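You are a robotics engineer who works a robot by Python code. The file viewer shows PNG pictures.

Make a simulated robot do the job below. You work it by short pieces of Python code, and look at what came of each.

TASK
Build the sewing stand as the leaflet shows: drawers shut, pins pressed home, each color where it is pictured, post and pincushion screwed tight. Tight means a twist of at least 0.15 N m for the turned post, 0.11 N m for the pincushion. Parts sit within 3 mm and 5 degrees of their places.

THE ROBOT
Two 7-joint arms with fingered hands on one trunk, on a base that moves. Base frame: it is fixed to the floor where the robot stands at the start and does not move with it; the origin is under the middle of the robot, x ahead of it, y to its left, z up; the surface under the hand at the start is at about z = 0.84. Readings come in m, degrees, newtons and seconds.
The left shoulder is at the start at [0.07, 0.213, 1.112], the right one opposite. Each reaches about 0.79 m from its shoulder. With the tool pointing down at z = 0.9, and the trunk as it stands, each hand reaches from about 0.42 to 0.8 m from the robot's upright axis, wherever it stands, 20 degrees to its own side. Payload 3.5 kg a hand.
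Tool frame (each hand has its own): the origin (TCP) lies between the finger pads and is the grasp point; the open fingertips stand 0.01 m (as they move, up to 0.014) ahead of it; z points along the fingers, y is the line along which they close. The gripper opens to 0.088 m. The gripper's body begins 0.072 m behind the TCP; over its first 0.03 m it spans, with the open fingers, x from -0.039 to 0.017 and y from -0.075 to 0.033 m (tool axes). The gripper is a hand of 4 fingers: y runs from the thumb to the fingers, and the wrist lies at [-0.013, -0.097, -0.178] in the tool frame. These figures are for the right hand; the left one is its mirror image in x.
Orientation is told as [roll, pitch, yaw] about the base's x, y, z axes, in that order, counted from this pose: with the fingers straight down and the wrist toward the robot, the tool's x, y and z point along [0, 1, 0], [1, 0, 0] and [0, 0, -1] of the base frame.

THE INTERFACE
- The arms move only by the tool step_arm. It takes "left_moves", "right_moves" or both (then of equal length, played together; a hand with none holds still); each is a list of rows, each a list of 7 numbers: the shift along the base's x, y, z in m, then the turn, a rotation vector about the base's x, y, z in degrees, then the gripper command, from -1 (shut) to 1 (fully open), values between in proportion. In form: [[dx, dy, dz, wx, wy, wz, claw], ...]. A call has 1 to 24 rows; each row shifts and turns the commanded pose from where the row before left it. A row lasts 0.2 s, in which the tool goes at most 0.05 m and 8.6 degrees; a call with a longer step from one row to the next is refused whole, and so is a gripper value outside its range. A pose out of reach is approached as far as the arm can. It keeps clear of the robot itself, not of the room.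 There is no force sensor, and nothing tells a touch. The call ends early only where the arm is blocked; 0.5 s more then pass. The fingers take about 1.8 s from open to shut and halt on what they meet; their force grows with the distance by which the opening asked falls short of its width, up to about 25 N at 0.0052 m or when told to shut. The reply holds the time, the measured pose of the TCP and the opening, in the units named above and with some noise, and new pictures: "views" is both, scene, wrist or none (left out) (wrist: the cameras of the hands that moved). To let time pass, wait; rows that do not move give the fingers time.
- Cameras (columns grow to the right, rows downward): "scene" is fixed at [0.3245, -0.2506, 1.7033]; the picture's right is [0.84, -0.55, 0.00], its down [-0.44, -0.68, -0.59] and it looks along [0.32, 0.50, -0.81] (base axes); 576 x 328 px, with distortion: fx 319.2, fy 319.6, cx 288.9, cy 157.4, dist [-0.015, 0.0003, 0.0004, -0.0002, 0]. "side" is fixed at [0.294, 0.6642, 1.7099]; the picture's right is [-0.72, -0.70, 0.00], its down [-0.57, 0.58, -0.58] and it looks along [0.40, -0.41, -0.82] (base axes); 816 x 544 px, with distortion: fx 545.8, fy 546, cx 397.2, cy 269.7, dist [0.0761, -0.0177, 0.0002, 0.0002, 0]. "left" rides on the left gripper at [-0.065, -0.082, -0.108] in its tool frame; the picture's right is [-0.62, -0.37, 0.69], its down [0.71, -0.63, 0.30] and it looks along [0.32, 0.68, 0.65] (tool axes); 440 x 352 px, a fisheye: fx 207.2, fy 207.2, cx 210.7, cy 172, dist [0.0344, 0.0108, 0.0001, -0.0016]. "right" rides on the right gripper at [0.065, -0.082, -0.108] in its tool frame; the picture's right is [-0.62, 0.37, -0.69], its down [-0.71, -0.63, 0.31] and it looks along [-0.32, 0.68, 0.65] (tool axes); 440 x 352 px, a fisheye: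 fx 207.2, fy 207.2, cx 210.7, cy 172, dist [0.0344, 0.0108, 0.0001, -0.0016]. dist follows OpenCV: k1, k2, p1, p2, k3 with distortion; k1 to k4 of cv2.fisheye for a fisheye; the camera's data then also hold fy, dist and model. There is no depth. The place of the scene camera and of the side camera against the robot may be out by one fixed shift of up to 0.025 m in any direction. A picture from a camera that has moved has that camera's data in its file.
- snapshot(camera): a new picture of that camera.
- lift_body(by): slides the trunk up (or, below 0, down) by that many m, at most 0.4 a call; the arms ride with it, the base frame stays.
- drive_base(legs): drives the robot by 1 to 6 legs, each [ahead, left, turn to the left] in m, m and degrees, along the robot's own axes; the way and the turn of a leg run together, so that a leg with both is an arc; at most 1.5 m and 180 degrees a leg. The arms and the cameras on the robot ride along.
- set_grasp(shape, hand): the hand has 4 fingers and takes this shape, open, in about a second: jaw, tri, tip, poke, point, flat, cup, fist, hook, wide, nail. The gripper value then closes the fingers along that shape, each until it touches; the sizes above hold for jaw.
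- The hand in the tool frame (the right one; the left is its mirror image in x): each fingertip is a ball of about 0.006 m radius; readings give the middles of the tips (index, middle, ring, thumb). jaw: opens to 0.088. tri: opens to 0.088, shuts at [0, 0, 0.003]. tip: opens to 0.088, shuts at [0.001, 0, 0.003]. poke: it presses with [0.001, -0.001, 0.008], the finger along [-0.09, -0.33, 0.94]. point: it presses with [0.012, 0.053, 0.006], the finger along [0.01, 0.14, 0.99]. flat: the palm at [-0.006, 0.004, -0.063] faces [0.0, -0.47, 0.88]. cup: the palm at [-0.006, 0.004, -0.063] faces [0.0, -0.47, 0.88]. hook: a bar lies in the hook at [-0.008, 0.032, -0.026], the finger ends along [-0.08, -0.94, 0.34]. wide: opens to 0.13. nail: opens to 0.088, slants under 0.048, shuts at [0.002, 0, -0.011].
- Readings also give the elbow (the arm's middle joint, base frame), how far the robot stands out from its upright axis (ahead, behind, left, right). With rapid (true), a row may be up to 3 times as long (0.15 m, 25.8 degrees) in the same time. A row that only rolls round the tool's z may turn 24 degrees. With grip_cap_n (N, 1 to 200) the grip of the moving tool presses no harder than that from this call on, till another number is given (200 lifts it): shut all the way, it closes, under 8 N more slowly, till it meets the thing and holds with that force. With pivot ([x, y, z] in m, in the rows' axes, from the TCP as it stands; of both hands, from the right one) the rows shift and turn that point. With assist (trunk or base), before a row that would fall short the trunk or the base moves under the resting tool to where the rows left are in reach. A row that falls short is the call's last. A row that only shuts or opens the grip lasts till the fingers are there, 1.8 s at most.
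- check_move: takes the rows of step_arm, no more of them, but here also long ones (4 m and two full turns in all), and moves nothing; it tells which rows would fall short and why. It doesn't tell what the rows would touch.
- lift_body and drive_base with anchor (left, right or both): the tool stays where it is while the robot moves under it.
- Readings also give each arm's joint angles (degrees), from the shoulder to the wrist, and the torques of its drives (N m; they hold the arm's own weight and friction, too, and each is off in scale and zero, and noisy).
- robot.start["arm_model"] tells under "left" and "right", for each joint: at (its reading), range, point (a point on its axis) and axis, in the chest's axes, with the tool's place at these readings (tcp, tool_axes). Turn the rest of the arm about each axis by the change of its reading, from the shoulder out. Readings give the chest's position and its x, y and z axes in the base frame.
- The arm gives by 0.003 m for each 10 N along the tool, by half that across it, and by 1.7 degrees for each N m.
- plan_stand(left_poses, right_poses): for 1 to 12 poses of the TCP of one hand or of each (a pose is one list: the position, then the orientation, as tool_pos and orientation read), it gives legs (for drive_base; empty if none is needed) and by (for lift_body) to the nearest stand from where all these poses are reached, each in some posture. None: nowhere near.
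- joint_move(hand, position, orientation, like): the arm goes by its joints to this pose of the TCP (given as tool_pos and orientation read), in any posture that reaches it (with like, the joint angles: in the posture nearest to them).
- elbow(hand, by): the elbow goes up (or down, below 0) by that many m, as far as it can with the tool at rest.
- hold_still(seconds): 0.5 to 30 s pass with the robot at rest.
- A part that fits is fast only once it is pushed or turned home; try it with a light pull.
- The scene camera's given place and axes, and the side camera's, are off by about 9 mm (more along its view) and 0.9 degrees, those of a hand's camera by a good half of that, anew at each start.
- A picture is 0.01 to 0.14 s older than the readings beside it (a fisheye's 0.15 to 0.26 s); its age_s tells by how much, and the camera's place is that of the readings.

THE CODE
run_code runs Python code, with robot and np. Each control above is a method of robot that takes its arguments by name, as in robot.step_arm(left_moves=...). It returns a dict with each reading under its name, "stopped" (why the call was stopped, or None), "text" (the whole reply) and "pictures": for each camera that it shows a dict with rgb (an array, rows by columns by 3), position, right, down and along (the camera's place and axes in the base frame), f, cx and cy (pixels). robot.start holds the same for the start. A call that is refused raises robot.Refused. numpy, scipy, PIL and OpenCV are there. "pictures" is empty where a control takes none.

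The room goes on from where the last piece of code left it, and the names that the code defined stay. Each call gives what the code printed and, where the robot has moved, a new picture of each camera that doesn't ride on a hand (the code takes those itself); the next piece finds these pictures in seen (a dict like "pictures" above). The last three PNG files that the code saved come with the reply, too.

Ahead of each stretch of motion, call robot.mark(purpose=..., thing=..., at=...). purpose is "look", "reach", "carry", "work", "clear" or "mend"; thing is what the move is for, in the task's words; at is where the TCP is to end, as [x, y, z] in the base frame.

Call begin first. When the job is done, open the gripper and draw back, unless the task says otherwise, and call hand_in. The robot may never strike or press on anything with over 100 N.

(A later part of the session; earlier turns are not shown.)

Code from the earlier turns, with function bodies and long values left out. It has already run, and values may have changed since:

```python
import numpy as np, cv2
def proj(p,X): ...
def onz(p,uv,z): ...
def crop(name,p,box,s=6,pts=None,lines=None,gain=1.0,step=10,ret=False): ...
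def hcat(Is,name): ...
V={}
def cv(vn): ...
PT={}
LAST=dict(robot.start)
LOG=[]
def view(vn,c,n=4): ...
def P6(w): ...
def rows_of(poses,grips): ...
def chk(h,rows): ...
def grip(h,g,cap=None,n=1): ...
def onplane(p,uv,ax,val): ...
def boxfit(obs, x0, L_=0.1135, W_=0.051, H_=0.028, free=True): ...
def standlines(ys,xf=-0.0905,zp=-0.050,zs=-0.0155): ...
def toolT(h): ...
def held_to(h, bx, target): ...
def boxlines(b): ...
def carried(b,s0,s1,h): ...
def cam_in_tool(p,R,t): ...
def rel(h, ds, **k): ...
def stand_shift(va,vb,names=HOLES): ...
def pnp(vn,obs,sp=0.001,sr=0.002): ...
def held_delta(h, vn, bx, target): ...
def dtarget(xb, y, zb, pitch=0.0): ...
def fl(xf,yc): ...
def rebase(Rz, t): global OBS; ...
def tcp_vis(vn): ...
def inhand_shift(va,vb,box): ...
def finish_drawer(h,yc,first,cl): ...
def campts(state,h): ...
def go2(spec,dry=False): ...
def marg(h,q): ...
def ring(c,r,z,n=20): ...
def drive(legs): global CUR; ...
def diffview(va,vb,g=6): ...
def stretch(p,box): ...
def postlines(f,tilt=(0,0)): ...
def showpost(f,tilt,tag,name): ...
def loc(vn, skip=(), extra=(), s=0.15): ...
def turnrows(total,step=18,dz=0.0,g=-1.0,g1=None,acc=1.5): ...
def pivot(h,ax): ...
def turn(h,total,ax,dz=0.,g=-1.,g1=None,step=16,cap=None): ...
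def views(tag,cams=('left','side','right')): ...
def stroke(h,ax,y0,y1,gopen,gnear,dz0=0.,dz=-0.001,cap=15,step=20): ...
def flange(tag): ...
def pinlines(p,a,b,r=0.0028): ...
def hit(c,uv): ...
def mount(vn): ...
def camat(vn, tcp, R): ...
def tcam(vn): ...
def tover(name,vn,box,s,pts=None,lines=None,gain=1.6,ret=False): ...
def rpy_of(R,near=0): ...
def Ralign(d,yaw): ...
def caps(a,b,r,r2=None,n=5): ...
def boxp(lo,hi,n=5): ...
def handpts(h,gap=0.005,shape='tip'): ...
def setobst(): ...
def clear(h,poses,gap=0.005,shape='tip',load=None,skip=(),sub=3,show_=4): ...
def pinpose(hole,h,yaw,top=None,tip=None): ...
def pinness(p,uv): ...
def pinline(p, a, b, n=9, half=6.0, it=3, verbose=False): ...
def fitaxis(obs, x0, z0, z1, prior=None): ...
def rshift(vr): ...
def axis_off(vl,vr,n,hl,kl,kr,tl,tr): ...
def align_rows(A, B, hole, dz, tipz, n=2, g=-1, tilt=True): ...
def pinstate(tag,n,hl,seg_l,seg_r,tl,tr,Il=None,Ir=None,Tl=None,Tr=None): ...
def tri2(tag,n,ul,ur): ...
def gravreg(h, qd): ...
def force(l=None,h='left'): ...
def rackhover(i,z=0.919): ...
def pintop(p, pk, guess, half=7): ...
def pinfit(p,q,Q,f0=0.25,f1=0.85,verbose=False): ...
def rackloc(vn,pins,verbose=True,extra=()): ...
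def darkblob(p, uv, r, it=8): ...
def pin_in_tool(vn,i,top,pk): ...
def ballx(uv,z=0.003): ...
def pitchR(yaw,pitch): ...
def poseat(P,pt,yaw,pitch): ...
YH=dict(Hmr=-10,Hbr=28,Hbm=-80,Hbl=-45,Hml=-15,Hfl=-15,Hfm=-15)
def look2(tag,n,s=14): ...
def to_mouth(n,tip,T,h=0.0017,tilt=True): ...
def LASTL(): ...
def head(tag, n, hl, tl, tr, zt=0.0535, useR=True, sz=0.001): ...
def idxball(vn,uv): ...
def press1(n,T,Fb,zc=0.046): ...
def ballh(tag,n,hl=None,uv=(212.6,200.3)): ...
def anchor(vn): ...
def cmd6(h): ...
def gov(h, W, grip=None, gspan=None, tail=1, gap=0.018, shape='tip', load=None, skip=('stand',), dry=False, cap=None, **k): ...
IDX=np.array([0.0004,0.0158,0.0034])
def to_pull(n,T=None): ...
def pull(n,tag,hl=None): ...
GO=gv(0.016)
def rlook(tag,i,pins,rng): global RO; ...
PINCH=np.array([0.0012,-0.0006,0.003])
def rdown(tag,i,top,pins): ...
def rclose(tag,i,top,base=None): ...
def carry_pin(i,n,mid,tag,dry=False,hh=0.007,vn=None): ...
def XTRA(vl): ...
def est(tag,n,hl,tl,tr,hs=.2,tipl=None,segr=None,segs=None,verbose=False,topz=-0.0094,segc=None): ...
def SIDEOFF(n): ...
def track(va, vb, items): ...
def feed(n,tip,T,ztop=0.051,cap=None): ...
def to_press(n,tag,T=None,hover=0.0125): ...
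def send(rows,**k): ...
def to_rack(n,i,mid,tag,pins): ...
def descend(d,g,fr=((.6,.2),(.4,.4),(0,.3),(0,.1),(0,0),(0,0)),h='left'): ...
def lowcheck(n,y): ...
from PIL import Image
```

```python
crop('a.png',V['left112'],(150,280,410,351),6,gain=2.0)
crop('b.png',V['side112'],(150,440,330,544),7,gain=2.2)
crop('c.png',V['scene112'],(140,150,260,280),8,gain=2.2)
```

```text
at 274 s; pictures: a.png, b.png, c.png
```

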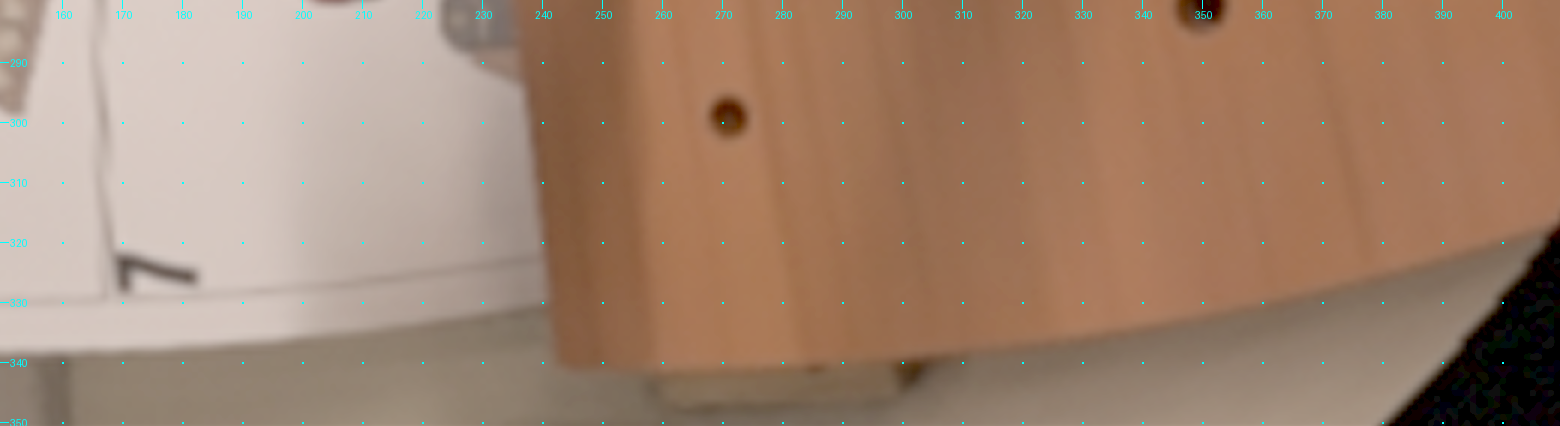

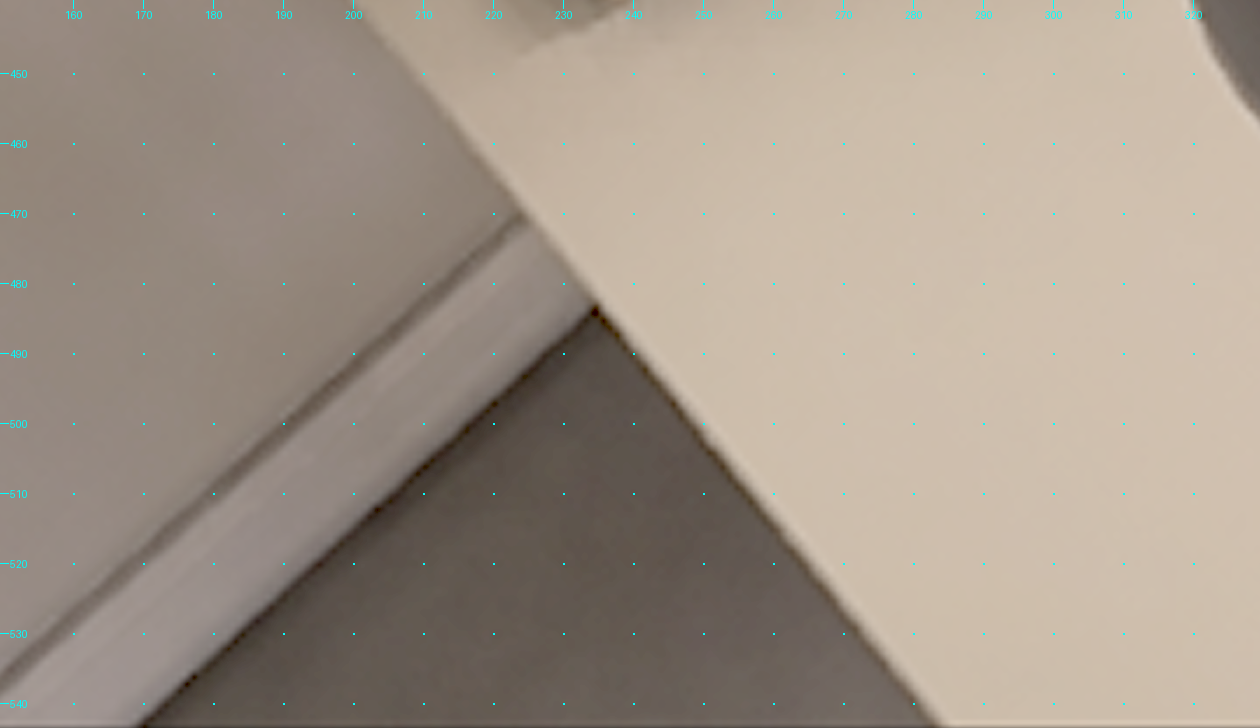

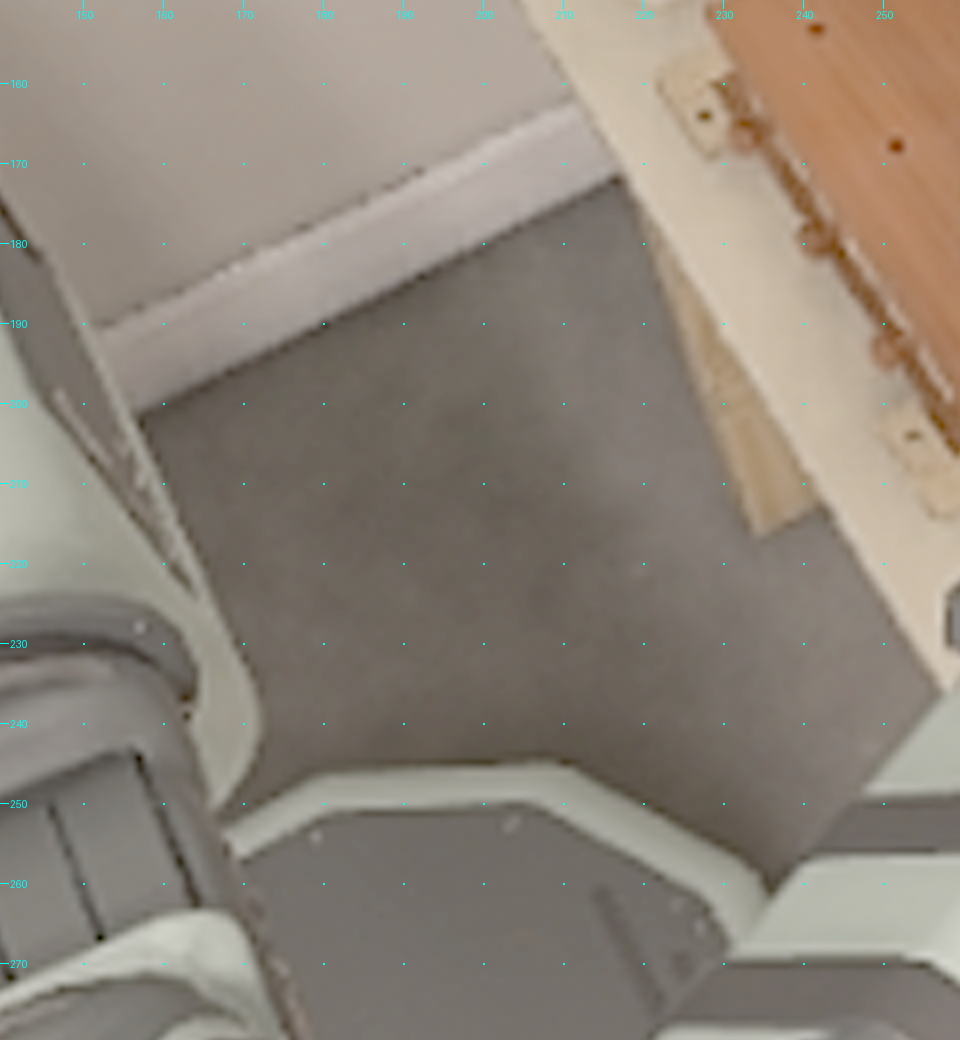

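```python
s=cmd6('left')
robot.mark(purpose='mend',thing='dropped pin (find it)',at=[0.68,0.5,1.0])
gov('left',[s+[0,0.01,0.05,0,0,0],np.r_[0.68,0.52,1.0,0,-4.5,-10]],rad=0.03,grip=GO,gspan=(1,4),tail=2,gap=0.016)
views(113,('left','side','scene'))
crop('a.png',V['left113'],(0,0,439,351),3,gain=1.5)
crop('b.png',V['side113'],(280,270,450,440),6,gain=1.5)
```

```text
clear [('post', 28, 0.0, [-0.02, -0.015, -0.072]), ('Pbr', 34, 0.0, [0.0, 0.028, -0.01]), ('stud', 35, 0.0, [-0.02, -0.015, -0.072]), ('Pmr', 75, 0.0, [0.0, 0.028, -0.01])]
left t 277.3 pos [0.6831 0.5219 0.998 ] ori [  0.1  -4.7 -10.3] gap 0.0077 q [142.2, 48.2, 36.4, 102.2, 38.8, -2.6, -47.9] stop None chest [0.1129, 0.2411, 1.1118]
at 277 s; pictures: scene, side, a.png, b.png
```

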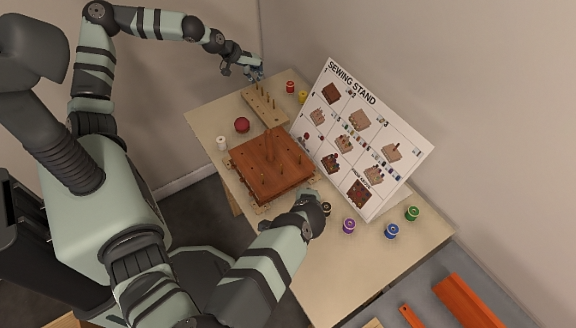

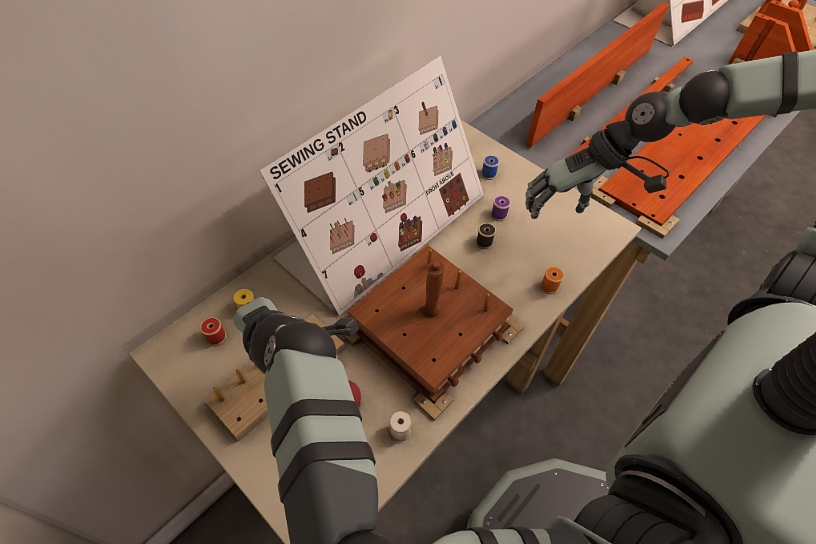

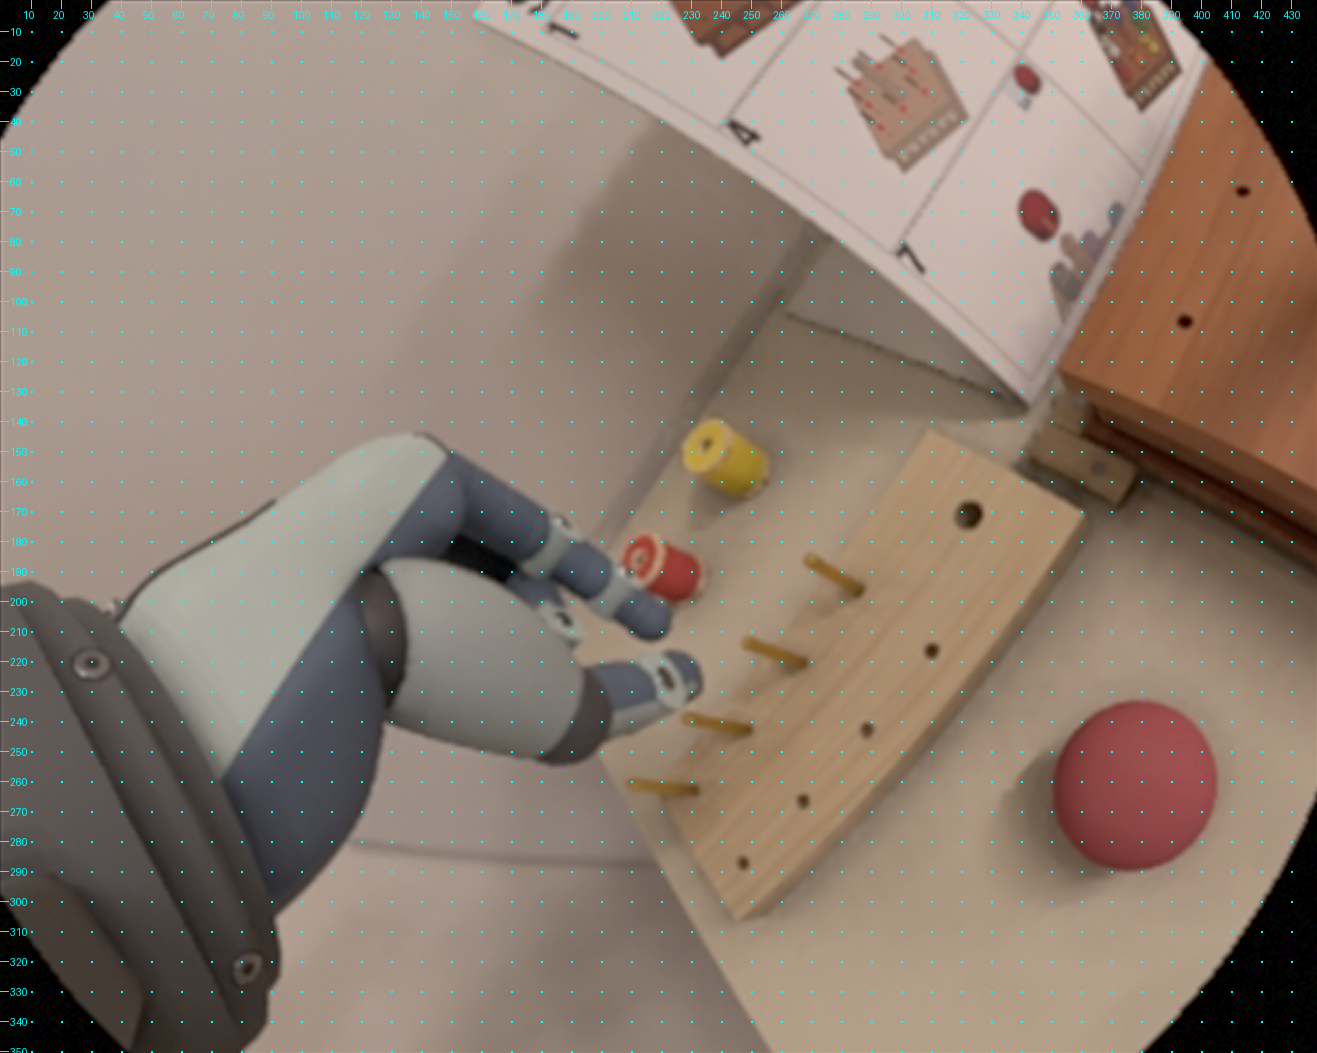

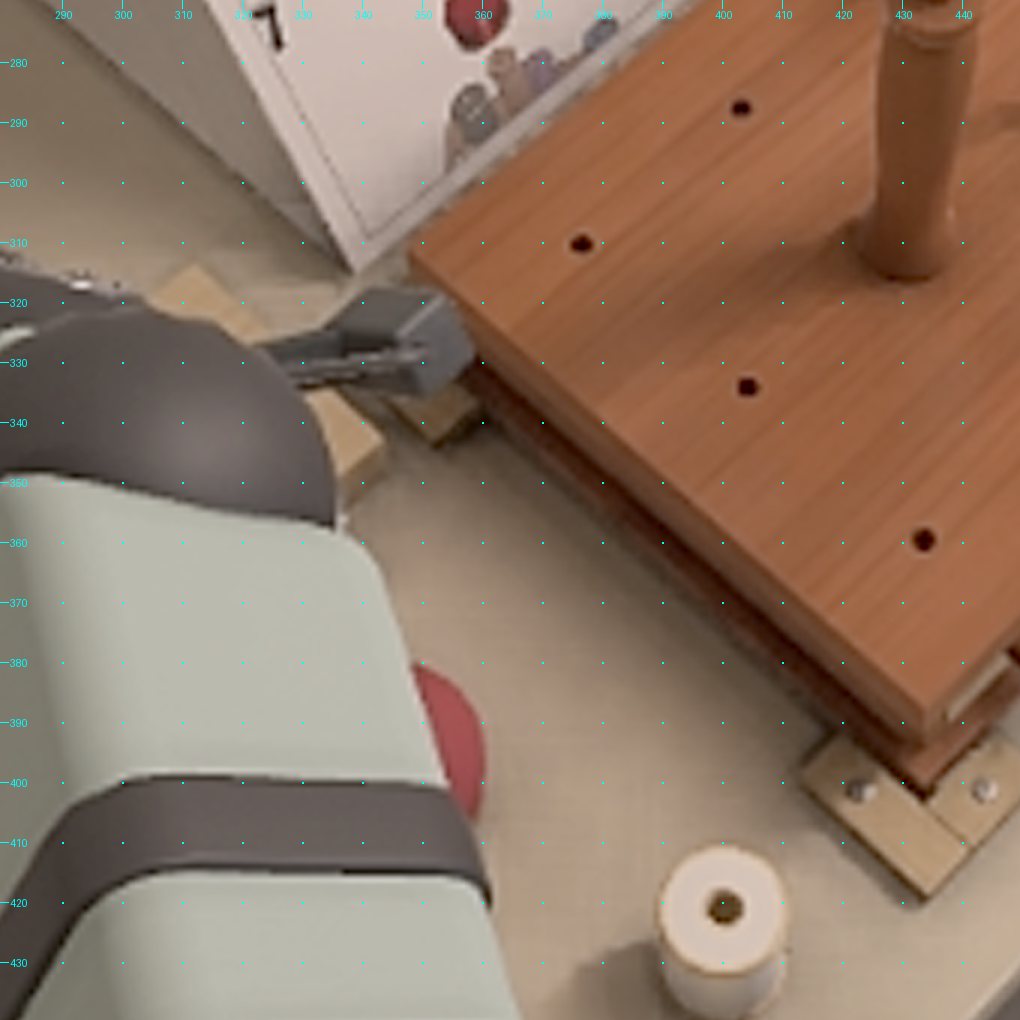

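```python
p=cv('left113')
crop('a.png',p,(190,120,400,320),6,gain=2.0)
crop('b.png',p,(90,240,290,351),7,gain=2.0)
for P in [(0.68,0.7,0),(0.68,0.85,0),(0.8,0.8,0),(0.55,0.8,0),(0.68,1.0,0),(0.9,1.0,0)]:
    print(P,[proj(cv(v),np.array(P,float))[0].round(0) for v in('left113','side113','scene113')])
for uv in [(234,483),(170,543)]: print('side floor',onz(cv('side113'),np.array(uv,float),0))
for uv in [(157,201),(217,172),(235,217),(242,213)]: print('scene floor',onz(cv('scene113'),np.array(uv,float),0))
for uv in [(131,354),(284,543),(640,227)]: print('table',onz(cv('side113'),np.array(uv,float),0.841))
print(robot.start['text'][:3000])
```

```text
(0.68, 0.7, 0) [array([342., 284.]), array([283., 555.]), array([255., 190.])]
(0.68, 0.85, 0) [array([320., 305.]), array([237., 602.]), array([243., 173.])]
(0.8, 0.8, 0) [array([312., 281.]), array([226., 550.]), array([264., 170.])]
(0.55, 0.8, 0) [array([345., 317.]), array([283., 628.]), array([229., 188.])]
(0.68, 1.0, 0) [array([300., 323.]), array([186., 655.]), array([233., 157.])]
(0.9, 1.0, 0) [array([276., 292.]), array([140., 583.]), array([261., 143.])]
side floor [0.9306 0.6839 0.    ]
side floor [0.9269 0.896  0.    ]
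scene floor [0.1448 0.9558 0.    ]
scene floor [0.5412 0.9496 0.    ]
scene floor [0.4939 0.6053 0.    ]
scene floor [0.5404 0.6059 0.    ]
table [0.9162 0.6724 0.841 ]
table [0.4976 0.6741 0.841 ]
table [ 0.4384 -0.2019  0.841 ]
time: 0.0
left_tool_pos: [0.38, 0.4408, 1.1802]
left_orientation: [0.0, 0.2, 0.0]
left_finger_gap: 0.0875
left_shape: jaw
left_fingertips: [[-0.0048, 0.0484, 0.0028], [0.0078, 0.0497, 0.0029], [0.0232, 0.0501, -0.0003], [0.0003, -0.0507, 0.0001]]
left_joint angles: [169.8, -1.1, -68.7, 100.7, -61.3, -38.2, -11.4]
left_joint torques: [4.83, -5.3, -0.48, -4.53, -0.11, 0.43, 0.05]
left_elbow: [0.1337, 0.2318, 1.4006]
right_tool_pos: [0.4611, 0.0041, 1.1709]
right_orientation: [-0.1, 0.1, 0.1]
right_finger_gap: 0.0875
right_shape: jaw
right_fingertips: [[0.0053, 0.0485, 0.0017], [-0.0085, 0.0502, 0.0033], [-0.0228, 0.0498, 0.0003], [0.0, -0.0504, 0.0014]]
right_joint angles: [159.8, 3.2, 61.6, 92.8, 62.1, -31.4, -0.9]
right_joint torques: [8.43, 2.76, 0.77, -3.7, 0.09, 0.74, 0.01]
right_elbow: [0.1865, -0.2029, 1.3844]
trunk travel left (down, up): [-0.675, 0.165]
robot x, y, heading: [-0.0002, 0.0002, 0.0]
stands out: [0.525, 0.265, 0.495, 0.278]
chest position: [0.0019, 0.0016, 1.1129]
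chest axes: [[1.0, 0.0, -0.0021], [0.0, 1.0, -0.0012], [0.0021, 0.0012, 1.0]]
at 277 s; pictures: a.png, b.png
```

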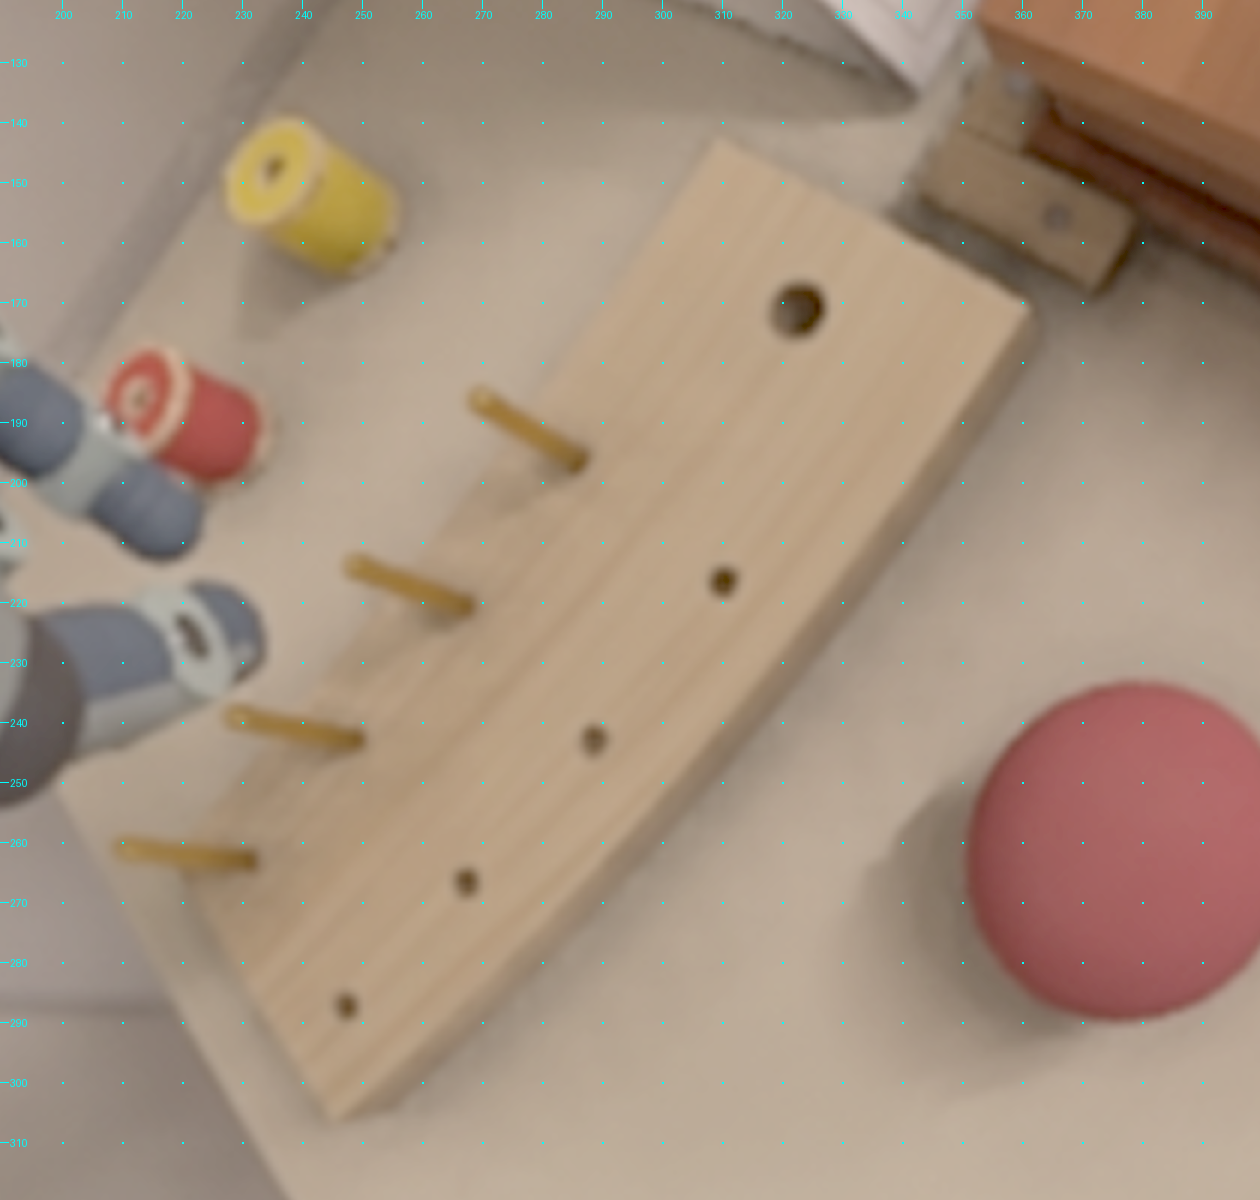

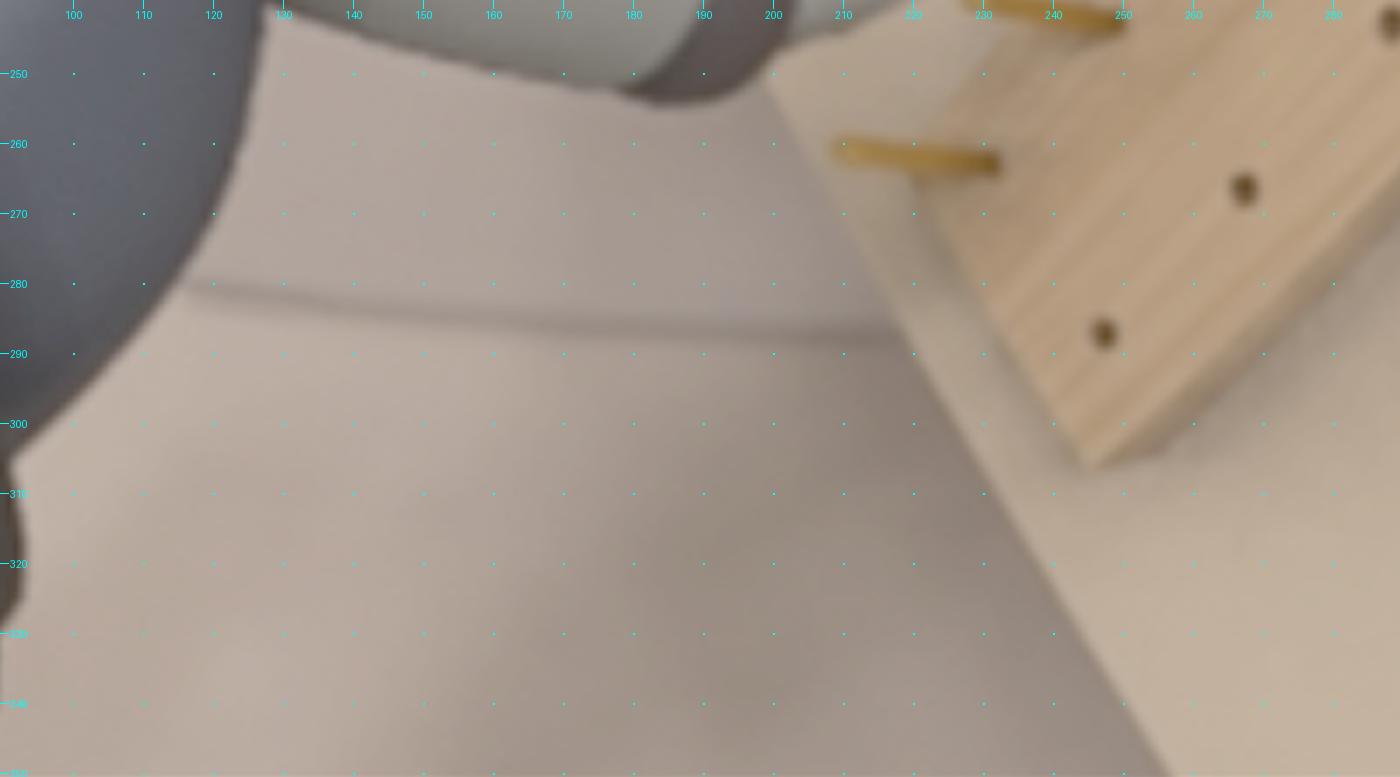

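```python
W=[np.r_[0.585,0.815,0.99,0,-4.5,0]]
rows,poses=gov('left',W,dry=True,gap=0.016)
t=chk('left',rows)['text']
if t.startswith('every'):
    robot.mark(purpose='mend',thing='dropped pin (find it)',at=[0.585,0.815,0.99])
    gov('left',W,gap=0.016,tail=2);print(LAST['left_elbow'],LAST['stands out'])
    views(114,('left','side','scene'))
    p=cv('left114')
    crop('a.png',p,(0,0,439,351),3,gain=1.5)
    crop('b.png',p,(260,140,439,310),7,gain=2.5,pts=list(proj(p,np.array([(0.68,0.7,0),(0.68,0.85,0),(0.9,0.9,0)]))))
```

```text
clear [('Q3', 87, 0.7, [0.0, 0.014, 0.003]), ('Q4', 91, 0.0, [0.0, 0.014, 0.003]), ('Q2', 91, 2.0, [0.0, 0.014, 0.003]), ('Q1', 97, 3.3, [0.0, 0.014, 0.003])]
10 every row is in reach
left fingertips at the last pose, as now bent (base frame): [[0.595, 0.815, 0.986], [0.581, 0.823, 1.028], [0.577, 0.837, 1.034], [0.578, 0.817, 0.986]]
clear [('Q3', 87, 0.7, [0.0, 0.014, 0.003]), ('Q4', 91, 0.0, [0.0, 0.014, 0.003]), ('Q2', 91, 2.0, [0.0, 0.014, 0.003]), ('Q1', 97, 3.3, [0.0, 0.014, 0.003])]
left t 280.2 pos [0.5858 0.8161 0.9873] ori [-0.1 -4.5 -0.4] gap 0.0077 q [157.0, 82.1, 37.1, 73.5, 64.1, -11.1, -97.9] stop None chest [0.1125, 0.2425, 1.1094]
[0.2258, 0.7421, 1.1531] [0.509, 0.265, 0.631, 0.496]
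at 280 s; pictures: scene, side, a.png, b.png
```

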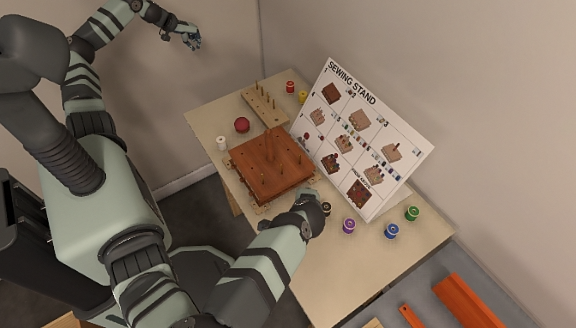

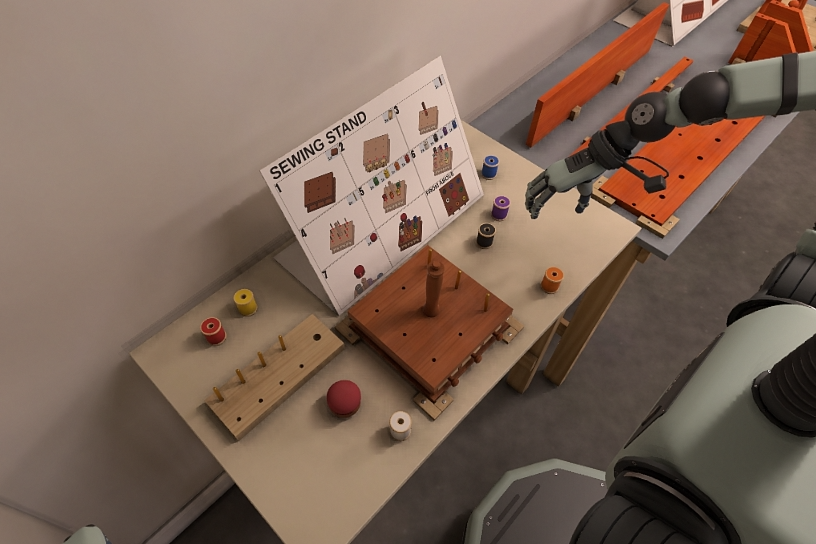

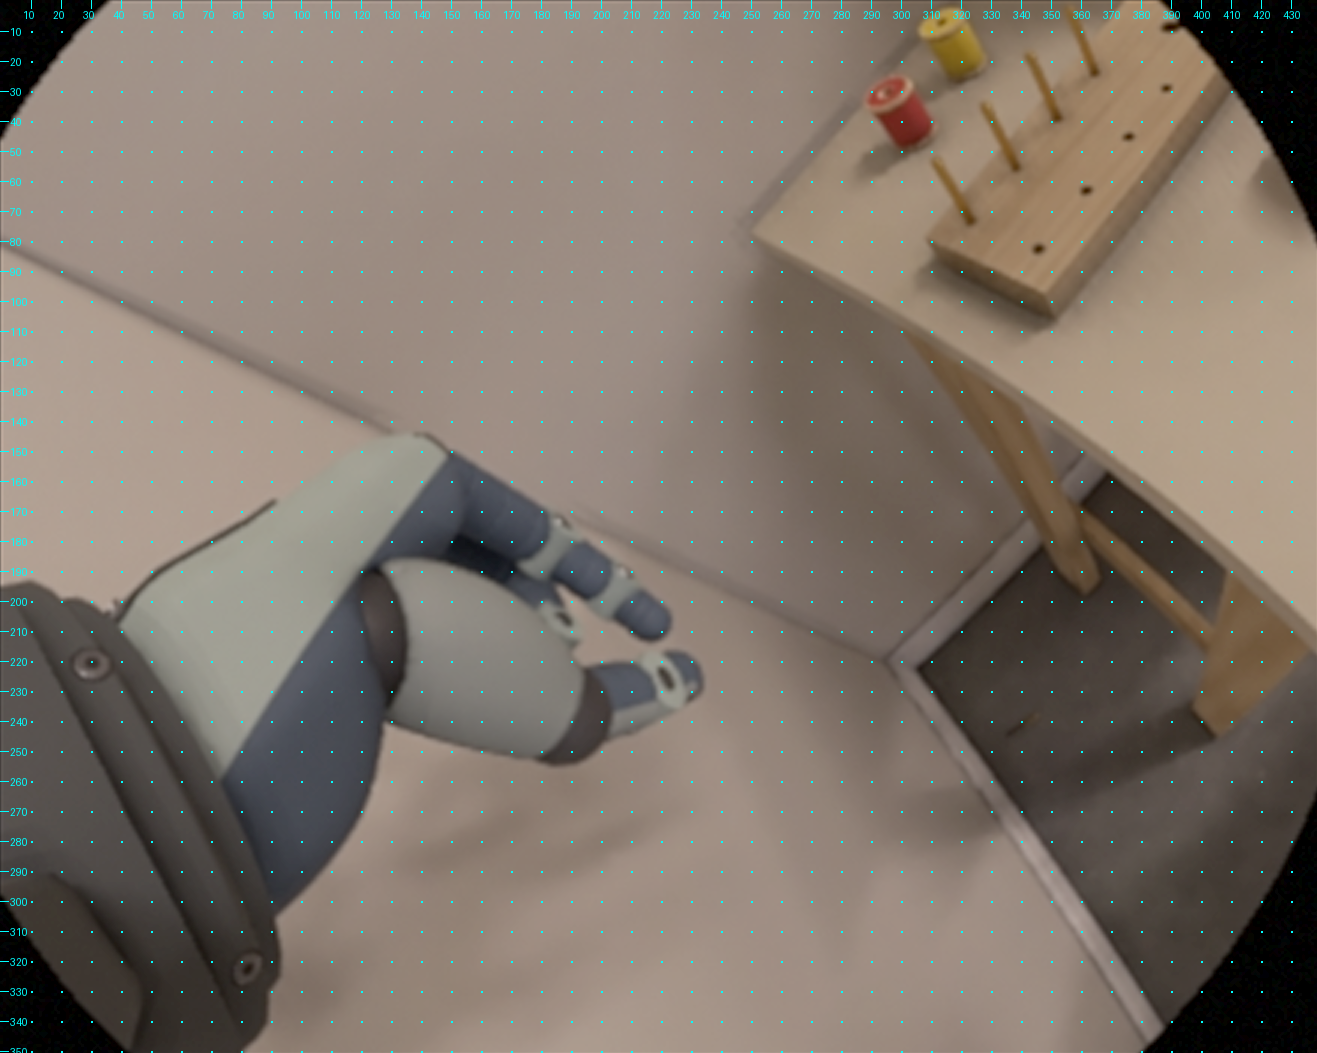

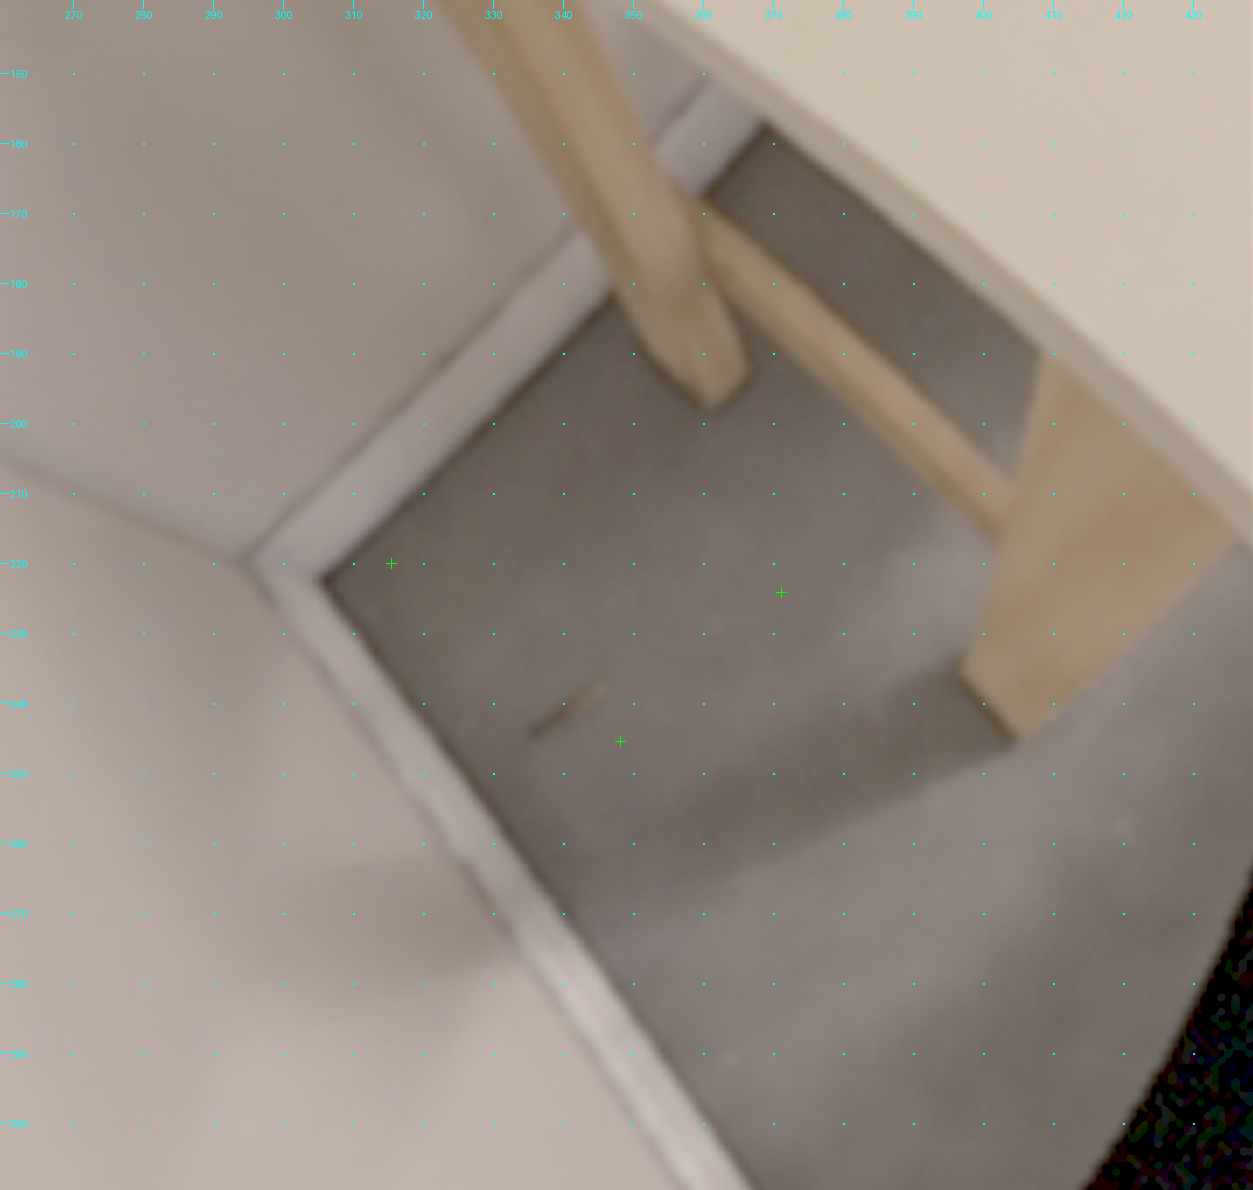

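```python
acc=[]
for i in range(6):
    views(115,('left',));acc.append(V['left115']['rgb'].astype(float))
V['left115']['rgb']=np.mean(acc,0).astype(np.uint8)
p=cv('left115');print(p['position'])
crop('a.png',p,(320,225,360,255),24,gain=3.0)
for n,uv in dict(pinA=(335.2,244.6),pinB=(346,237.6),corner=(305.5,222),wall1=(367,305),wall2=(387,343),wallb=(347,182),legA=(405,245.5),legB=(397,236),legC=(361,198),legD=(366.5,192.5),legE=(353,191)).items():
    print(n,onz(p,np.array(uv,float),0.0))
print(LAST['text'])
print(robot.start['arm_model']['left'])
```

```text
[0.4965 0.7519 1.0944]
pinA [0.727  0.8979 0.    ]
pinB [0.7175 0.8344 0.    ]
corner [0.931  0.9495 0.    ]
wall1 [0.3959 0.9426 0.    ]
wall2 [0.1913 0.96   0.    ]
wallb [0.9289 0.6389 0.    ]
legA [0.4954 0.6488 0.    ]
legB [0.5531 0.6476 0.    ]
legC [0.8121 0.6479 0.    ]
legD [0.8112 0.6086 0.    ]
legE [0.8695 0.6512 0.    ]
time: 280.2
left_tool_pos: [0.5858, 0.8161, 0.9873]
left_orientation: [-0.1, -4.5, -0.4]
left_finger_gap: 0.0077
left_shape: tip
left_fingertips: [[-0.0007, 0.008, 0.0028], [0.0068, -0.0019, -0.0411], [0.0204, -0.006, -0.0464], [-0.0001, -0.0086, 0.0024]]
left_joint angles: [157.0, 82.1, 37.1, 73.5, 64.1, -11.1, -97.9]
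left_joint torques: [6.14, -13.58, 6.85, 0.44, -0.89, -0.08, 0.08]
left_elbow: [0.2258, 0.7421, 1.1531]
right_tool_pos: [0.5329, 0.023, 0.9999]
right_orientation: [-0.3, 0.0, 50.1]
right_finger_gap: 0.0654
right_shape: jaw
right_fingertips: [[0.0058, 0.0389, 0.003], [-0.0087, 0.0394, 0.0027], [-0.024, 0.0391, 0.0004], [0.0001, -0.04, 0.002]]
right_joint angles: [169.7, 45.5, 9.6, 126.3, 17.1, -22.3, -67.6]
right_joint torques: [7.5, -5.9, 3.28, -2.35, -0.43, 0.34, 0.02]
right_elbow: [0.2438, -0.1803, 1.3126]
left joints allow a turn about the tool's z of: [60.0, -120.0]
trunk travel left (down, up): [-0.675, 0.165]
robot x, y, heading: [0.1114, 0.2429, -0.1]
stands out: [0.509, 0.265, 0.631, 0.496]
chest position: [0.1125, 0.2425, 1.1094]
chest axes: [[1.0, -0.0017, -0.0021], [0.0017, 1.0, -0.001], [0.0021, 0.001, 1.0]]
{'at': [169.76, -1.09, -68.69, 100.74, -61.32, -38.22, -11.39], 'range': [[-66.0, 170.0], [-23.0, 147.0], [-147.0, 147.0], [2.0, 144.0], [-84.0, 84.0], [-115.0, 115.0], [-172.0, 172.0]], 'point': [[0.0677, 0.1441, 0.0005], [0.0677, 0.2116, 0.0005], [0.0832, 0.2098, 0.0877], [0.13, 0.2326, 0.2897], [0.2082, 0.4407, 0.2669], [0.2775, 0.4495, 0.2481], [0.3107, 0.4495, 0.2043]], 'axis': [[0.0, -1.0, -0.0012], [-0.9844, -0.0002, 0.1757], [-0.1757, 0.0202, -0.9842], [-0.9159, 0.3632, 0.1709], [0.2399, 0.1538, 0.9585], [0.1571, -0.9805, 0.118], [-0.6043, -0.001, 0.7968]], 'slides': [False, False, False, False, False, False, False], 'tcp': [0.3749, 0.4371, 0.0706], 'tool_axes': [[0.0002, 1.0, 0.0013], [1.0, -0.0002, 0.0031], [0.0031, 0.0013, -1.0]]}
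at 280 s; pictures: a.png
```

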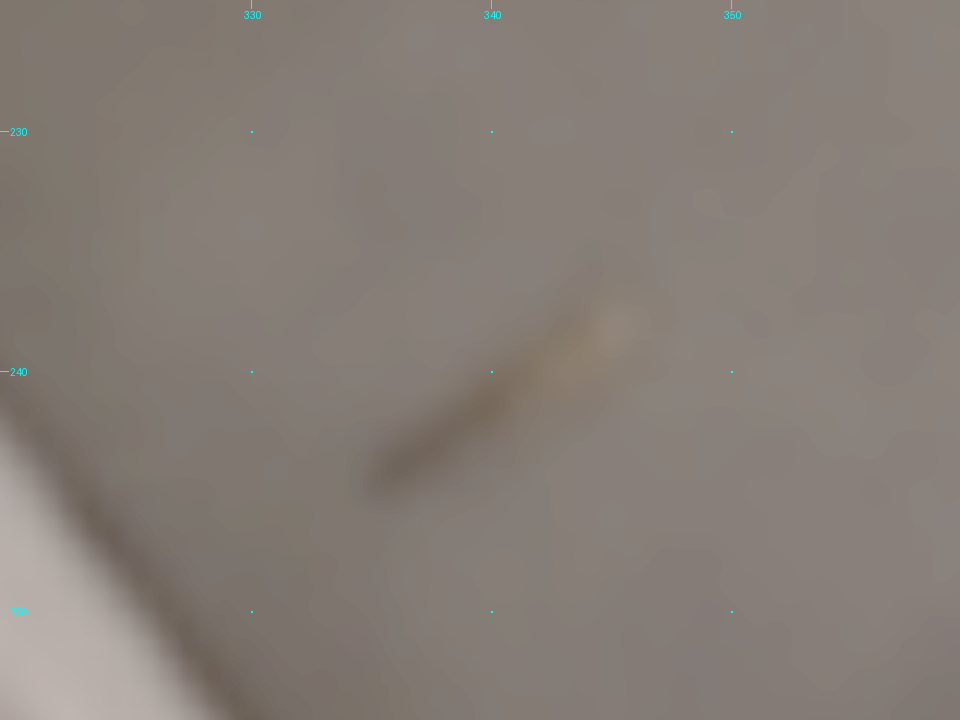

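```python
for k in V:
    if k.startswith('left') and k[4:].isdigit() and 54<=int(k[4:])<=111:
        v=V[k];print(k,np.round(v['tcp'],4),np.round(v['ori'],0),v.get('gap'),v.get('tips',[[0]]*4)[0] if 'tips' in v else '',v.get('tips',[[0]]*4)[3] if 'tips' in v else '')
print(V['left110'].keys(),type(LOG),len(LOG),type(LOG[-1]))
```

```text
left54 [0.6796 0.4867 0.9274] [ 0.  0. -0.] None [-0.0062 -0.0003  0.0022] [0.0016 0.0004 0.0011]
left55 [0.6875 0.4894 0.911 ] [ 0.  0. -0.] None [-0.0002  0.0178  0.0036] [ 0.0005 -0.0174  0.0023]
left56 [0.6839 0.4846 0.8963] [ 0.  0. -0.] None [-0.0006  0.016   0.003 ] [-0.0005 -0.0159  0.0016]
left57 [0.6842 0.4853 0.8971] [ 0.  0. -0.] None [-0.0017  0.006   0.0037] [-0.0008 -0.0083  0.0012]
left58 [0.6843 0.491  0.8971] [ 0.  0. -0.] None [-0.0026  0.0064  0.0044] [-0.0005 -0.0078  0.0031]
left59 [0.6836 0.4918 0.9232] [ 0.  0. -0.] None [-0.001   0.0064  0.0047] [-0.001  -0.0078  0.0024]
left60 [0.5202 0.206  0.9544] [ -4.  -5. -25.] None [-0.001   0.0064  0.0047] [ 0.0009 -0.0065  0.0018]
left61 [0.5201 0.2077 0.9494] [ -3.  -5. -25.] None [-0.001   0.0064  0.0047] [ 0.0009 -0.0065  0.0018]
left62 [0.5208 0.208  0.9441] [ -3.  -5. -25.] None [-0.0025  0.0028  0.0028] [ 0.0001 -0.005   0.0022]
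left63 [0.528  0.219  0.9431] [ -3.  -5. -25.] None [0.0005 0.0164 0.0033] [-0.0001 -0.0185  0.0028]
left64 [0.5311 0.2214 0.94  ] [ -3.  -5. -25.] None [-0.0002  0.0124  0.0037] [-0.0002 -0.0142  0.0019]
left65 [0.5309 0.2215 0.9402] [ -3.  -5. -25.] None [-0.0018  0.0031  0.0038] [ 0.0006 -0.0096  0.0029]
left66 [0.5252 0.2119 0.9411] [ -3.  -5. -25.] None [-0.0023  0.004   0.0028] [ 0.0013 -0.008   0.0034]
left67 [0.5241 0.2075 0.9347] [ -3.  -5. -25.] None [-0.0021  0.0024  0.0023] [ 0.0008 -0.0054  0.0022]
left68 [0.5228 0.2077 0.9776] [ -3. -14. -24.] None [-0.0015  0.0061  0.0038] [-0.0101  0.0023 -0.0323]
left69 [0.5228 0.2077 0.9776] [ -3. -14. -24.] None [-0.0015  0.0061  0.0038] [-0.0101  0.0023 -0.0323]
left70 [0.5093 0.2046 0.9675] [ -3. -14. -24.] None [-0.0025  0.0001  0.0021] [-0.0054 -0.0019 -0.0338]
left71 [0.5198 0.2114 0.959 ] [ -3. -14. -24.] None [-0.0025  0.0001  0.0021] [-0.0054 -0.0019 -0.0338]
left72 [0.5254 0.2133 0.9677] [ -3. -14. -24.] None [-0.0017  0.0015  0.0037] [-0.0054 -0.0019 -0.0338]
left73 [0.5221 0.2113 0.9608] [ -3. -14. -24.] None [-0.0017  0.0015  0.0037] [-0.0054 -0.0019 -0.0338]
left74 [0.5215 0.2115 0.9584] [ -3. -14. -24.] None [-0.0017  0.0015  0.0037] [-0.0054 -0.0019 -0.0338]
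left75 [0.5195 0.21   0.9554] [ -4. -15. -24.] None [-0.0017  0.0015  0.0037] [-0.0054 -0.0019 -0.0338]
left76 [0.5181 0.2108 0.9558] [ -4. -15. -24.] None [-0.0011  0.0038  0.0046] [-0.0054 -0.0019 -0.0338]
left77 [0.519  0.2117 0.9706] [ -3. -14. -24.] None [-0.001   0.0448  0.0029] [-0.0008 -0.0462  0.0015]
left78 [0.5226 0.2118 0.9411] [ -0.  -5. -24.] None [-0.001   0.013   0.0035] [-0.0001 -0.0145  0.0017]
left79 [0.5222 0.2121 0.9406] [ -0.  -5. -24.] None [-0.0012  0.0082  0.0031] [-0.0001 -0.0069  0.0021]
left80 [0.5221 0.2108 0.9418] [ -0.  -5. -24.] None [-0.0005  0.0067  0.0034] [ 0.0002 -0.0082  0.0019]
left81 [0.6826 0.5306 0.9211] [ 0. -4. -0.] None [-0.0005  0.0137  0.0037] [ 0.0003 -0.0156  0.0033]
left82 [0.6848 0.5324 0.8953] [ 0. -4. -1.] None [-0.0007  0.0129  0.0028] [-0.0005 -0.0144  0.0019]
left83 [0.6837 0.5335 0.8945] [ 0. -4. -0.] None [-0.0007  0.0068  0.0036] [ 0.     -0.0072  0.003 ]
left84 [0.5883 0.2096 0.9549] [ -0.  -4. -10.] None [-0.0008  0.0058  0.004 ] [ 0.     -0.0072  0.003 ]
left85 [0.5891 0.2129 0.9515] [ -0.  -4. -10.] None [-0.0008  0.0058  0.004 ] [ 0.     -0.0072  0.003 ]
left86 [0.5887 0.2117 0.9444] [ -0.  -5. -10.] None [-0.0008  0.0058  0.004 ] [ 0.     -0.0072  0.003 ]
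left87 [0.575  0.2135 0.9665] [  0. -12. -10.] None [-0.0007  0.0145  0.0035] [-0.0001 -0.0168  0.0023]
left88 [0.5725 0.2119 0.9531] [  0. -13. -10.] None [-0.0001  0.0153  0.003 ] [-0.0001 -0.0168  0.0023]
left89 [0.5727 0.2108 0.9528] [  0. -14. -10.] None [-0.0001  0.0153  0.003 ] [-0.0001 -0.0168  0.0023]
left90 [0.5882 0.2085 0.9402] [  0.  -4. -10.] None [0.0008 0.0123 0.0037] [ 0.0001 -0.014   0.0025]
left91 [0.5885 0.2084 0.94  ] [  0.  -4. -10.] None [-0.0009  0.0049  0.0038] [ 0.0004 -0.0087  0.0021]
left92 [0.5868 0.2099 0.9422] [  0.  -4. -10.] None [-0.0009  0.0049  0.0038] [ 0.0003 -0.0103  0.0016]
left93 [0.6839 0.5713 0.9179] [-0. -5.  0.] None [-0.0005  0.0142  0.0032] [ 0.     -0.0144  0.0032]
left94 [0.684  0.5732 0.8947] [-0. -5.  0.] None [0.     0.0115 0.0029] [ 0.0003 -0.0126  0.0022]
left95 [0.6833 0.5739 0.8954] [-0. -5.  0.] None [-0.0009  0.006   0.0032] [-0.0002 -0.0081  0.0025]
left96 [0.6548 0.2126 0.9553] [ 0. -5. 28.] None [-0.0009  0.006   0.0032] [-0.0002 -0.0081  0.0025]
left97 [0.6517 0.2091 0.951 ] [ 0. -4. 28.] None [-0.0009  0.006   0.0032] [-0.0002 -0.0081  0.0025]
left98 [0.6517 0.2092 0.9509] [ 0. -4. 28.] None [-0.0009  0.006   0.0032] [-0.0002 -0.0081  0.0025]
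left99 [0.6546 0.2082 0.9435] [ 0. -5. 28.] None [-0.0009  0.006   0.0032] [-0.0002 -0.0081  0.0025]
left100 [0.6525 0.2075 0.9604] [ 0. -6. 28.] None [-0.0001  0.0144  0.0039] [ 0.     -0.0162  0.0014]
left101 [0.6372 0.2047 0.9689] [  0. -10.  20.] None [-0.0001  0.0144  0.0039] [ 0.     -0.0162  0.0014]
left102 [0.6409 0.2032 0.9549] [ -1. -12.  20.] None [0.     0.0177 0.003 ] [ 0.     -0.0162  0.0014]
left103 [0.6409 0.2032 0.9549] [ -1. -12.  20.] None [0.     0.0177 0.003 ] [ 0.     -0.0162  0.0014]
left104 [0.6557 0.2094 0.9411] [ 0. -4. 20.] None [-0.0002  0.0136  0.0028] [-0.0004 -0.0155  0.0024]
left105 [0.6557 0.2094 0.9411] [ 0. -4. 20.] None [-0.0002  0.0136  0.0028] [-0.0004 -0.0155  0.0024]
left106 [0.6529 0.2087 0.9403] [ 0. -4. 20.] None [-0.0008  0.0054  0.003 ] [-0.0008 -0.0084  0.0022]
left107 [0.6539 0.2078 0.9424] [ 0. -4. 20.] None [-0.0008  0.0054  0.003 ] [ 0.     -0.0079  0.0035]
left108 [0.6831 0.6139 0.9199] [-0. -4.  0.] None [-0.0007  0.0141  0.0036] [-0.0006 -0.0143  0.0026]
left109 [0.6837 0.6164 0.8949] [-0. -4.  0.] None [-0.0009  0.0116  0.0035] [-0.0006 -0.0143  0.0026]
left110 [0.6847 0.6142 0.8966] [-0. -4.  0.] None [-0.0003  0.0058  0.0042] [ 0.0002 -0.0083  0.0033]
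left111 [0.6523 0.2766 0.9564] [  0.  -4. -70.] None [-0.0018  0.0027  0.0027] [ 0.0003 -0.0049  0.0022]
dict_keys(['position', 'right', 'down', 'along', 'f', 'cx', 'cy', 'fy', 'dist', 'model', 'age_s', 'rgb', 'cam', 'stand', 'tcp', 'ori', 'tips', 'state']) <class 'list'> 133 <class 'dict'>
at 280 s; pictures: none, as the robot has not moved
```

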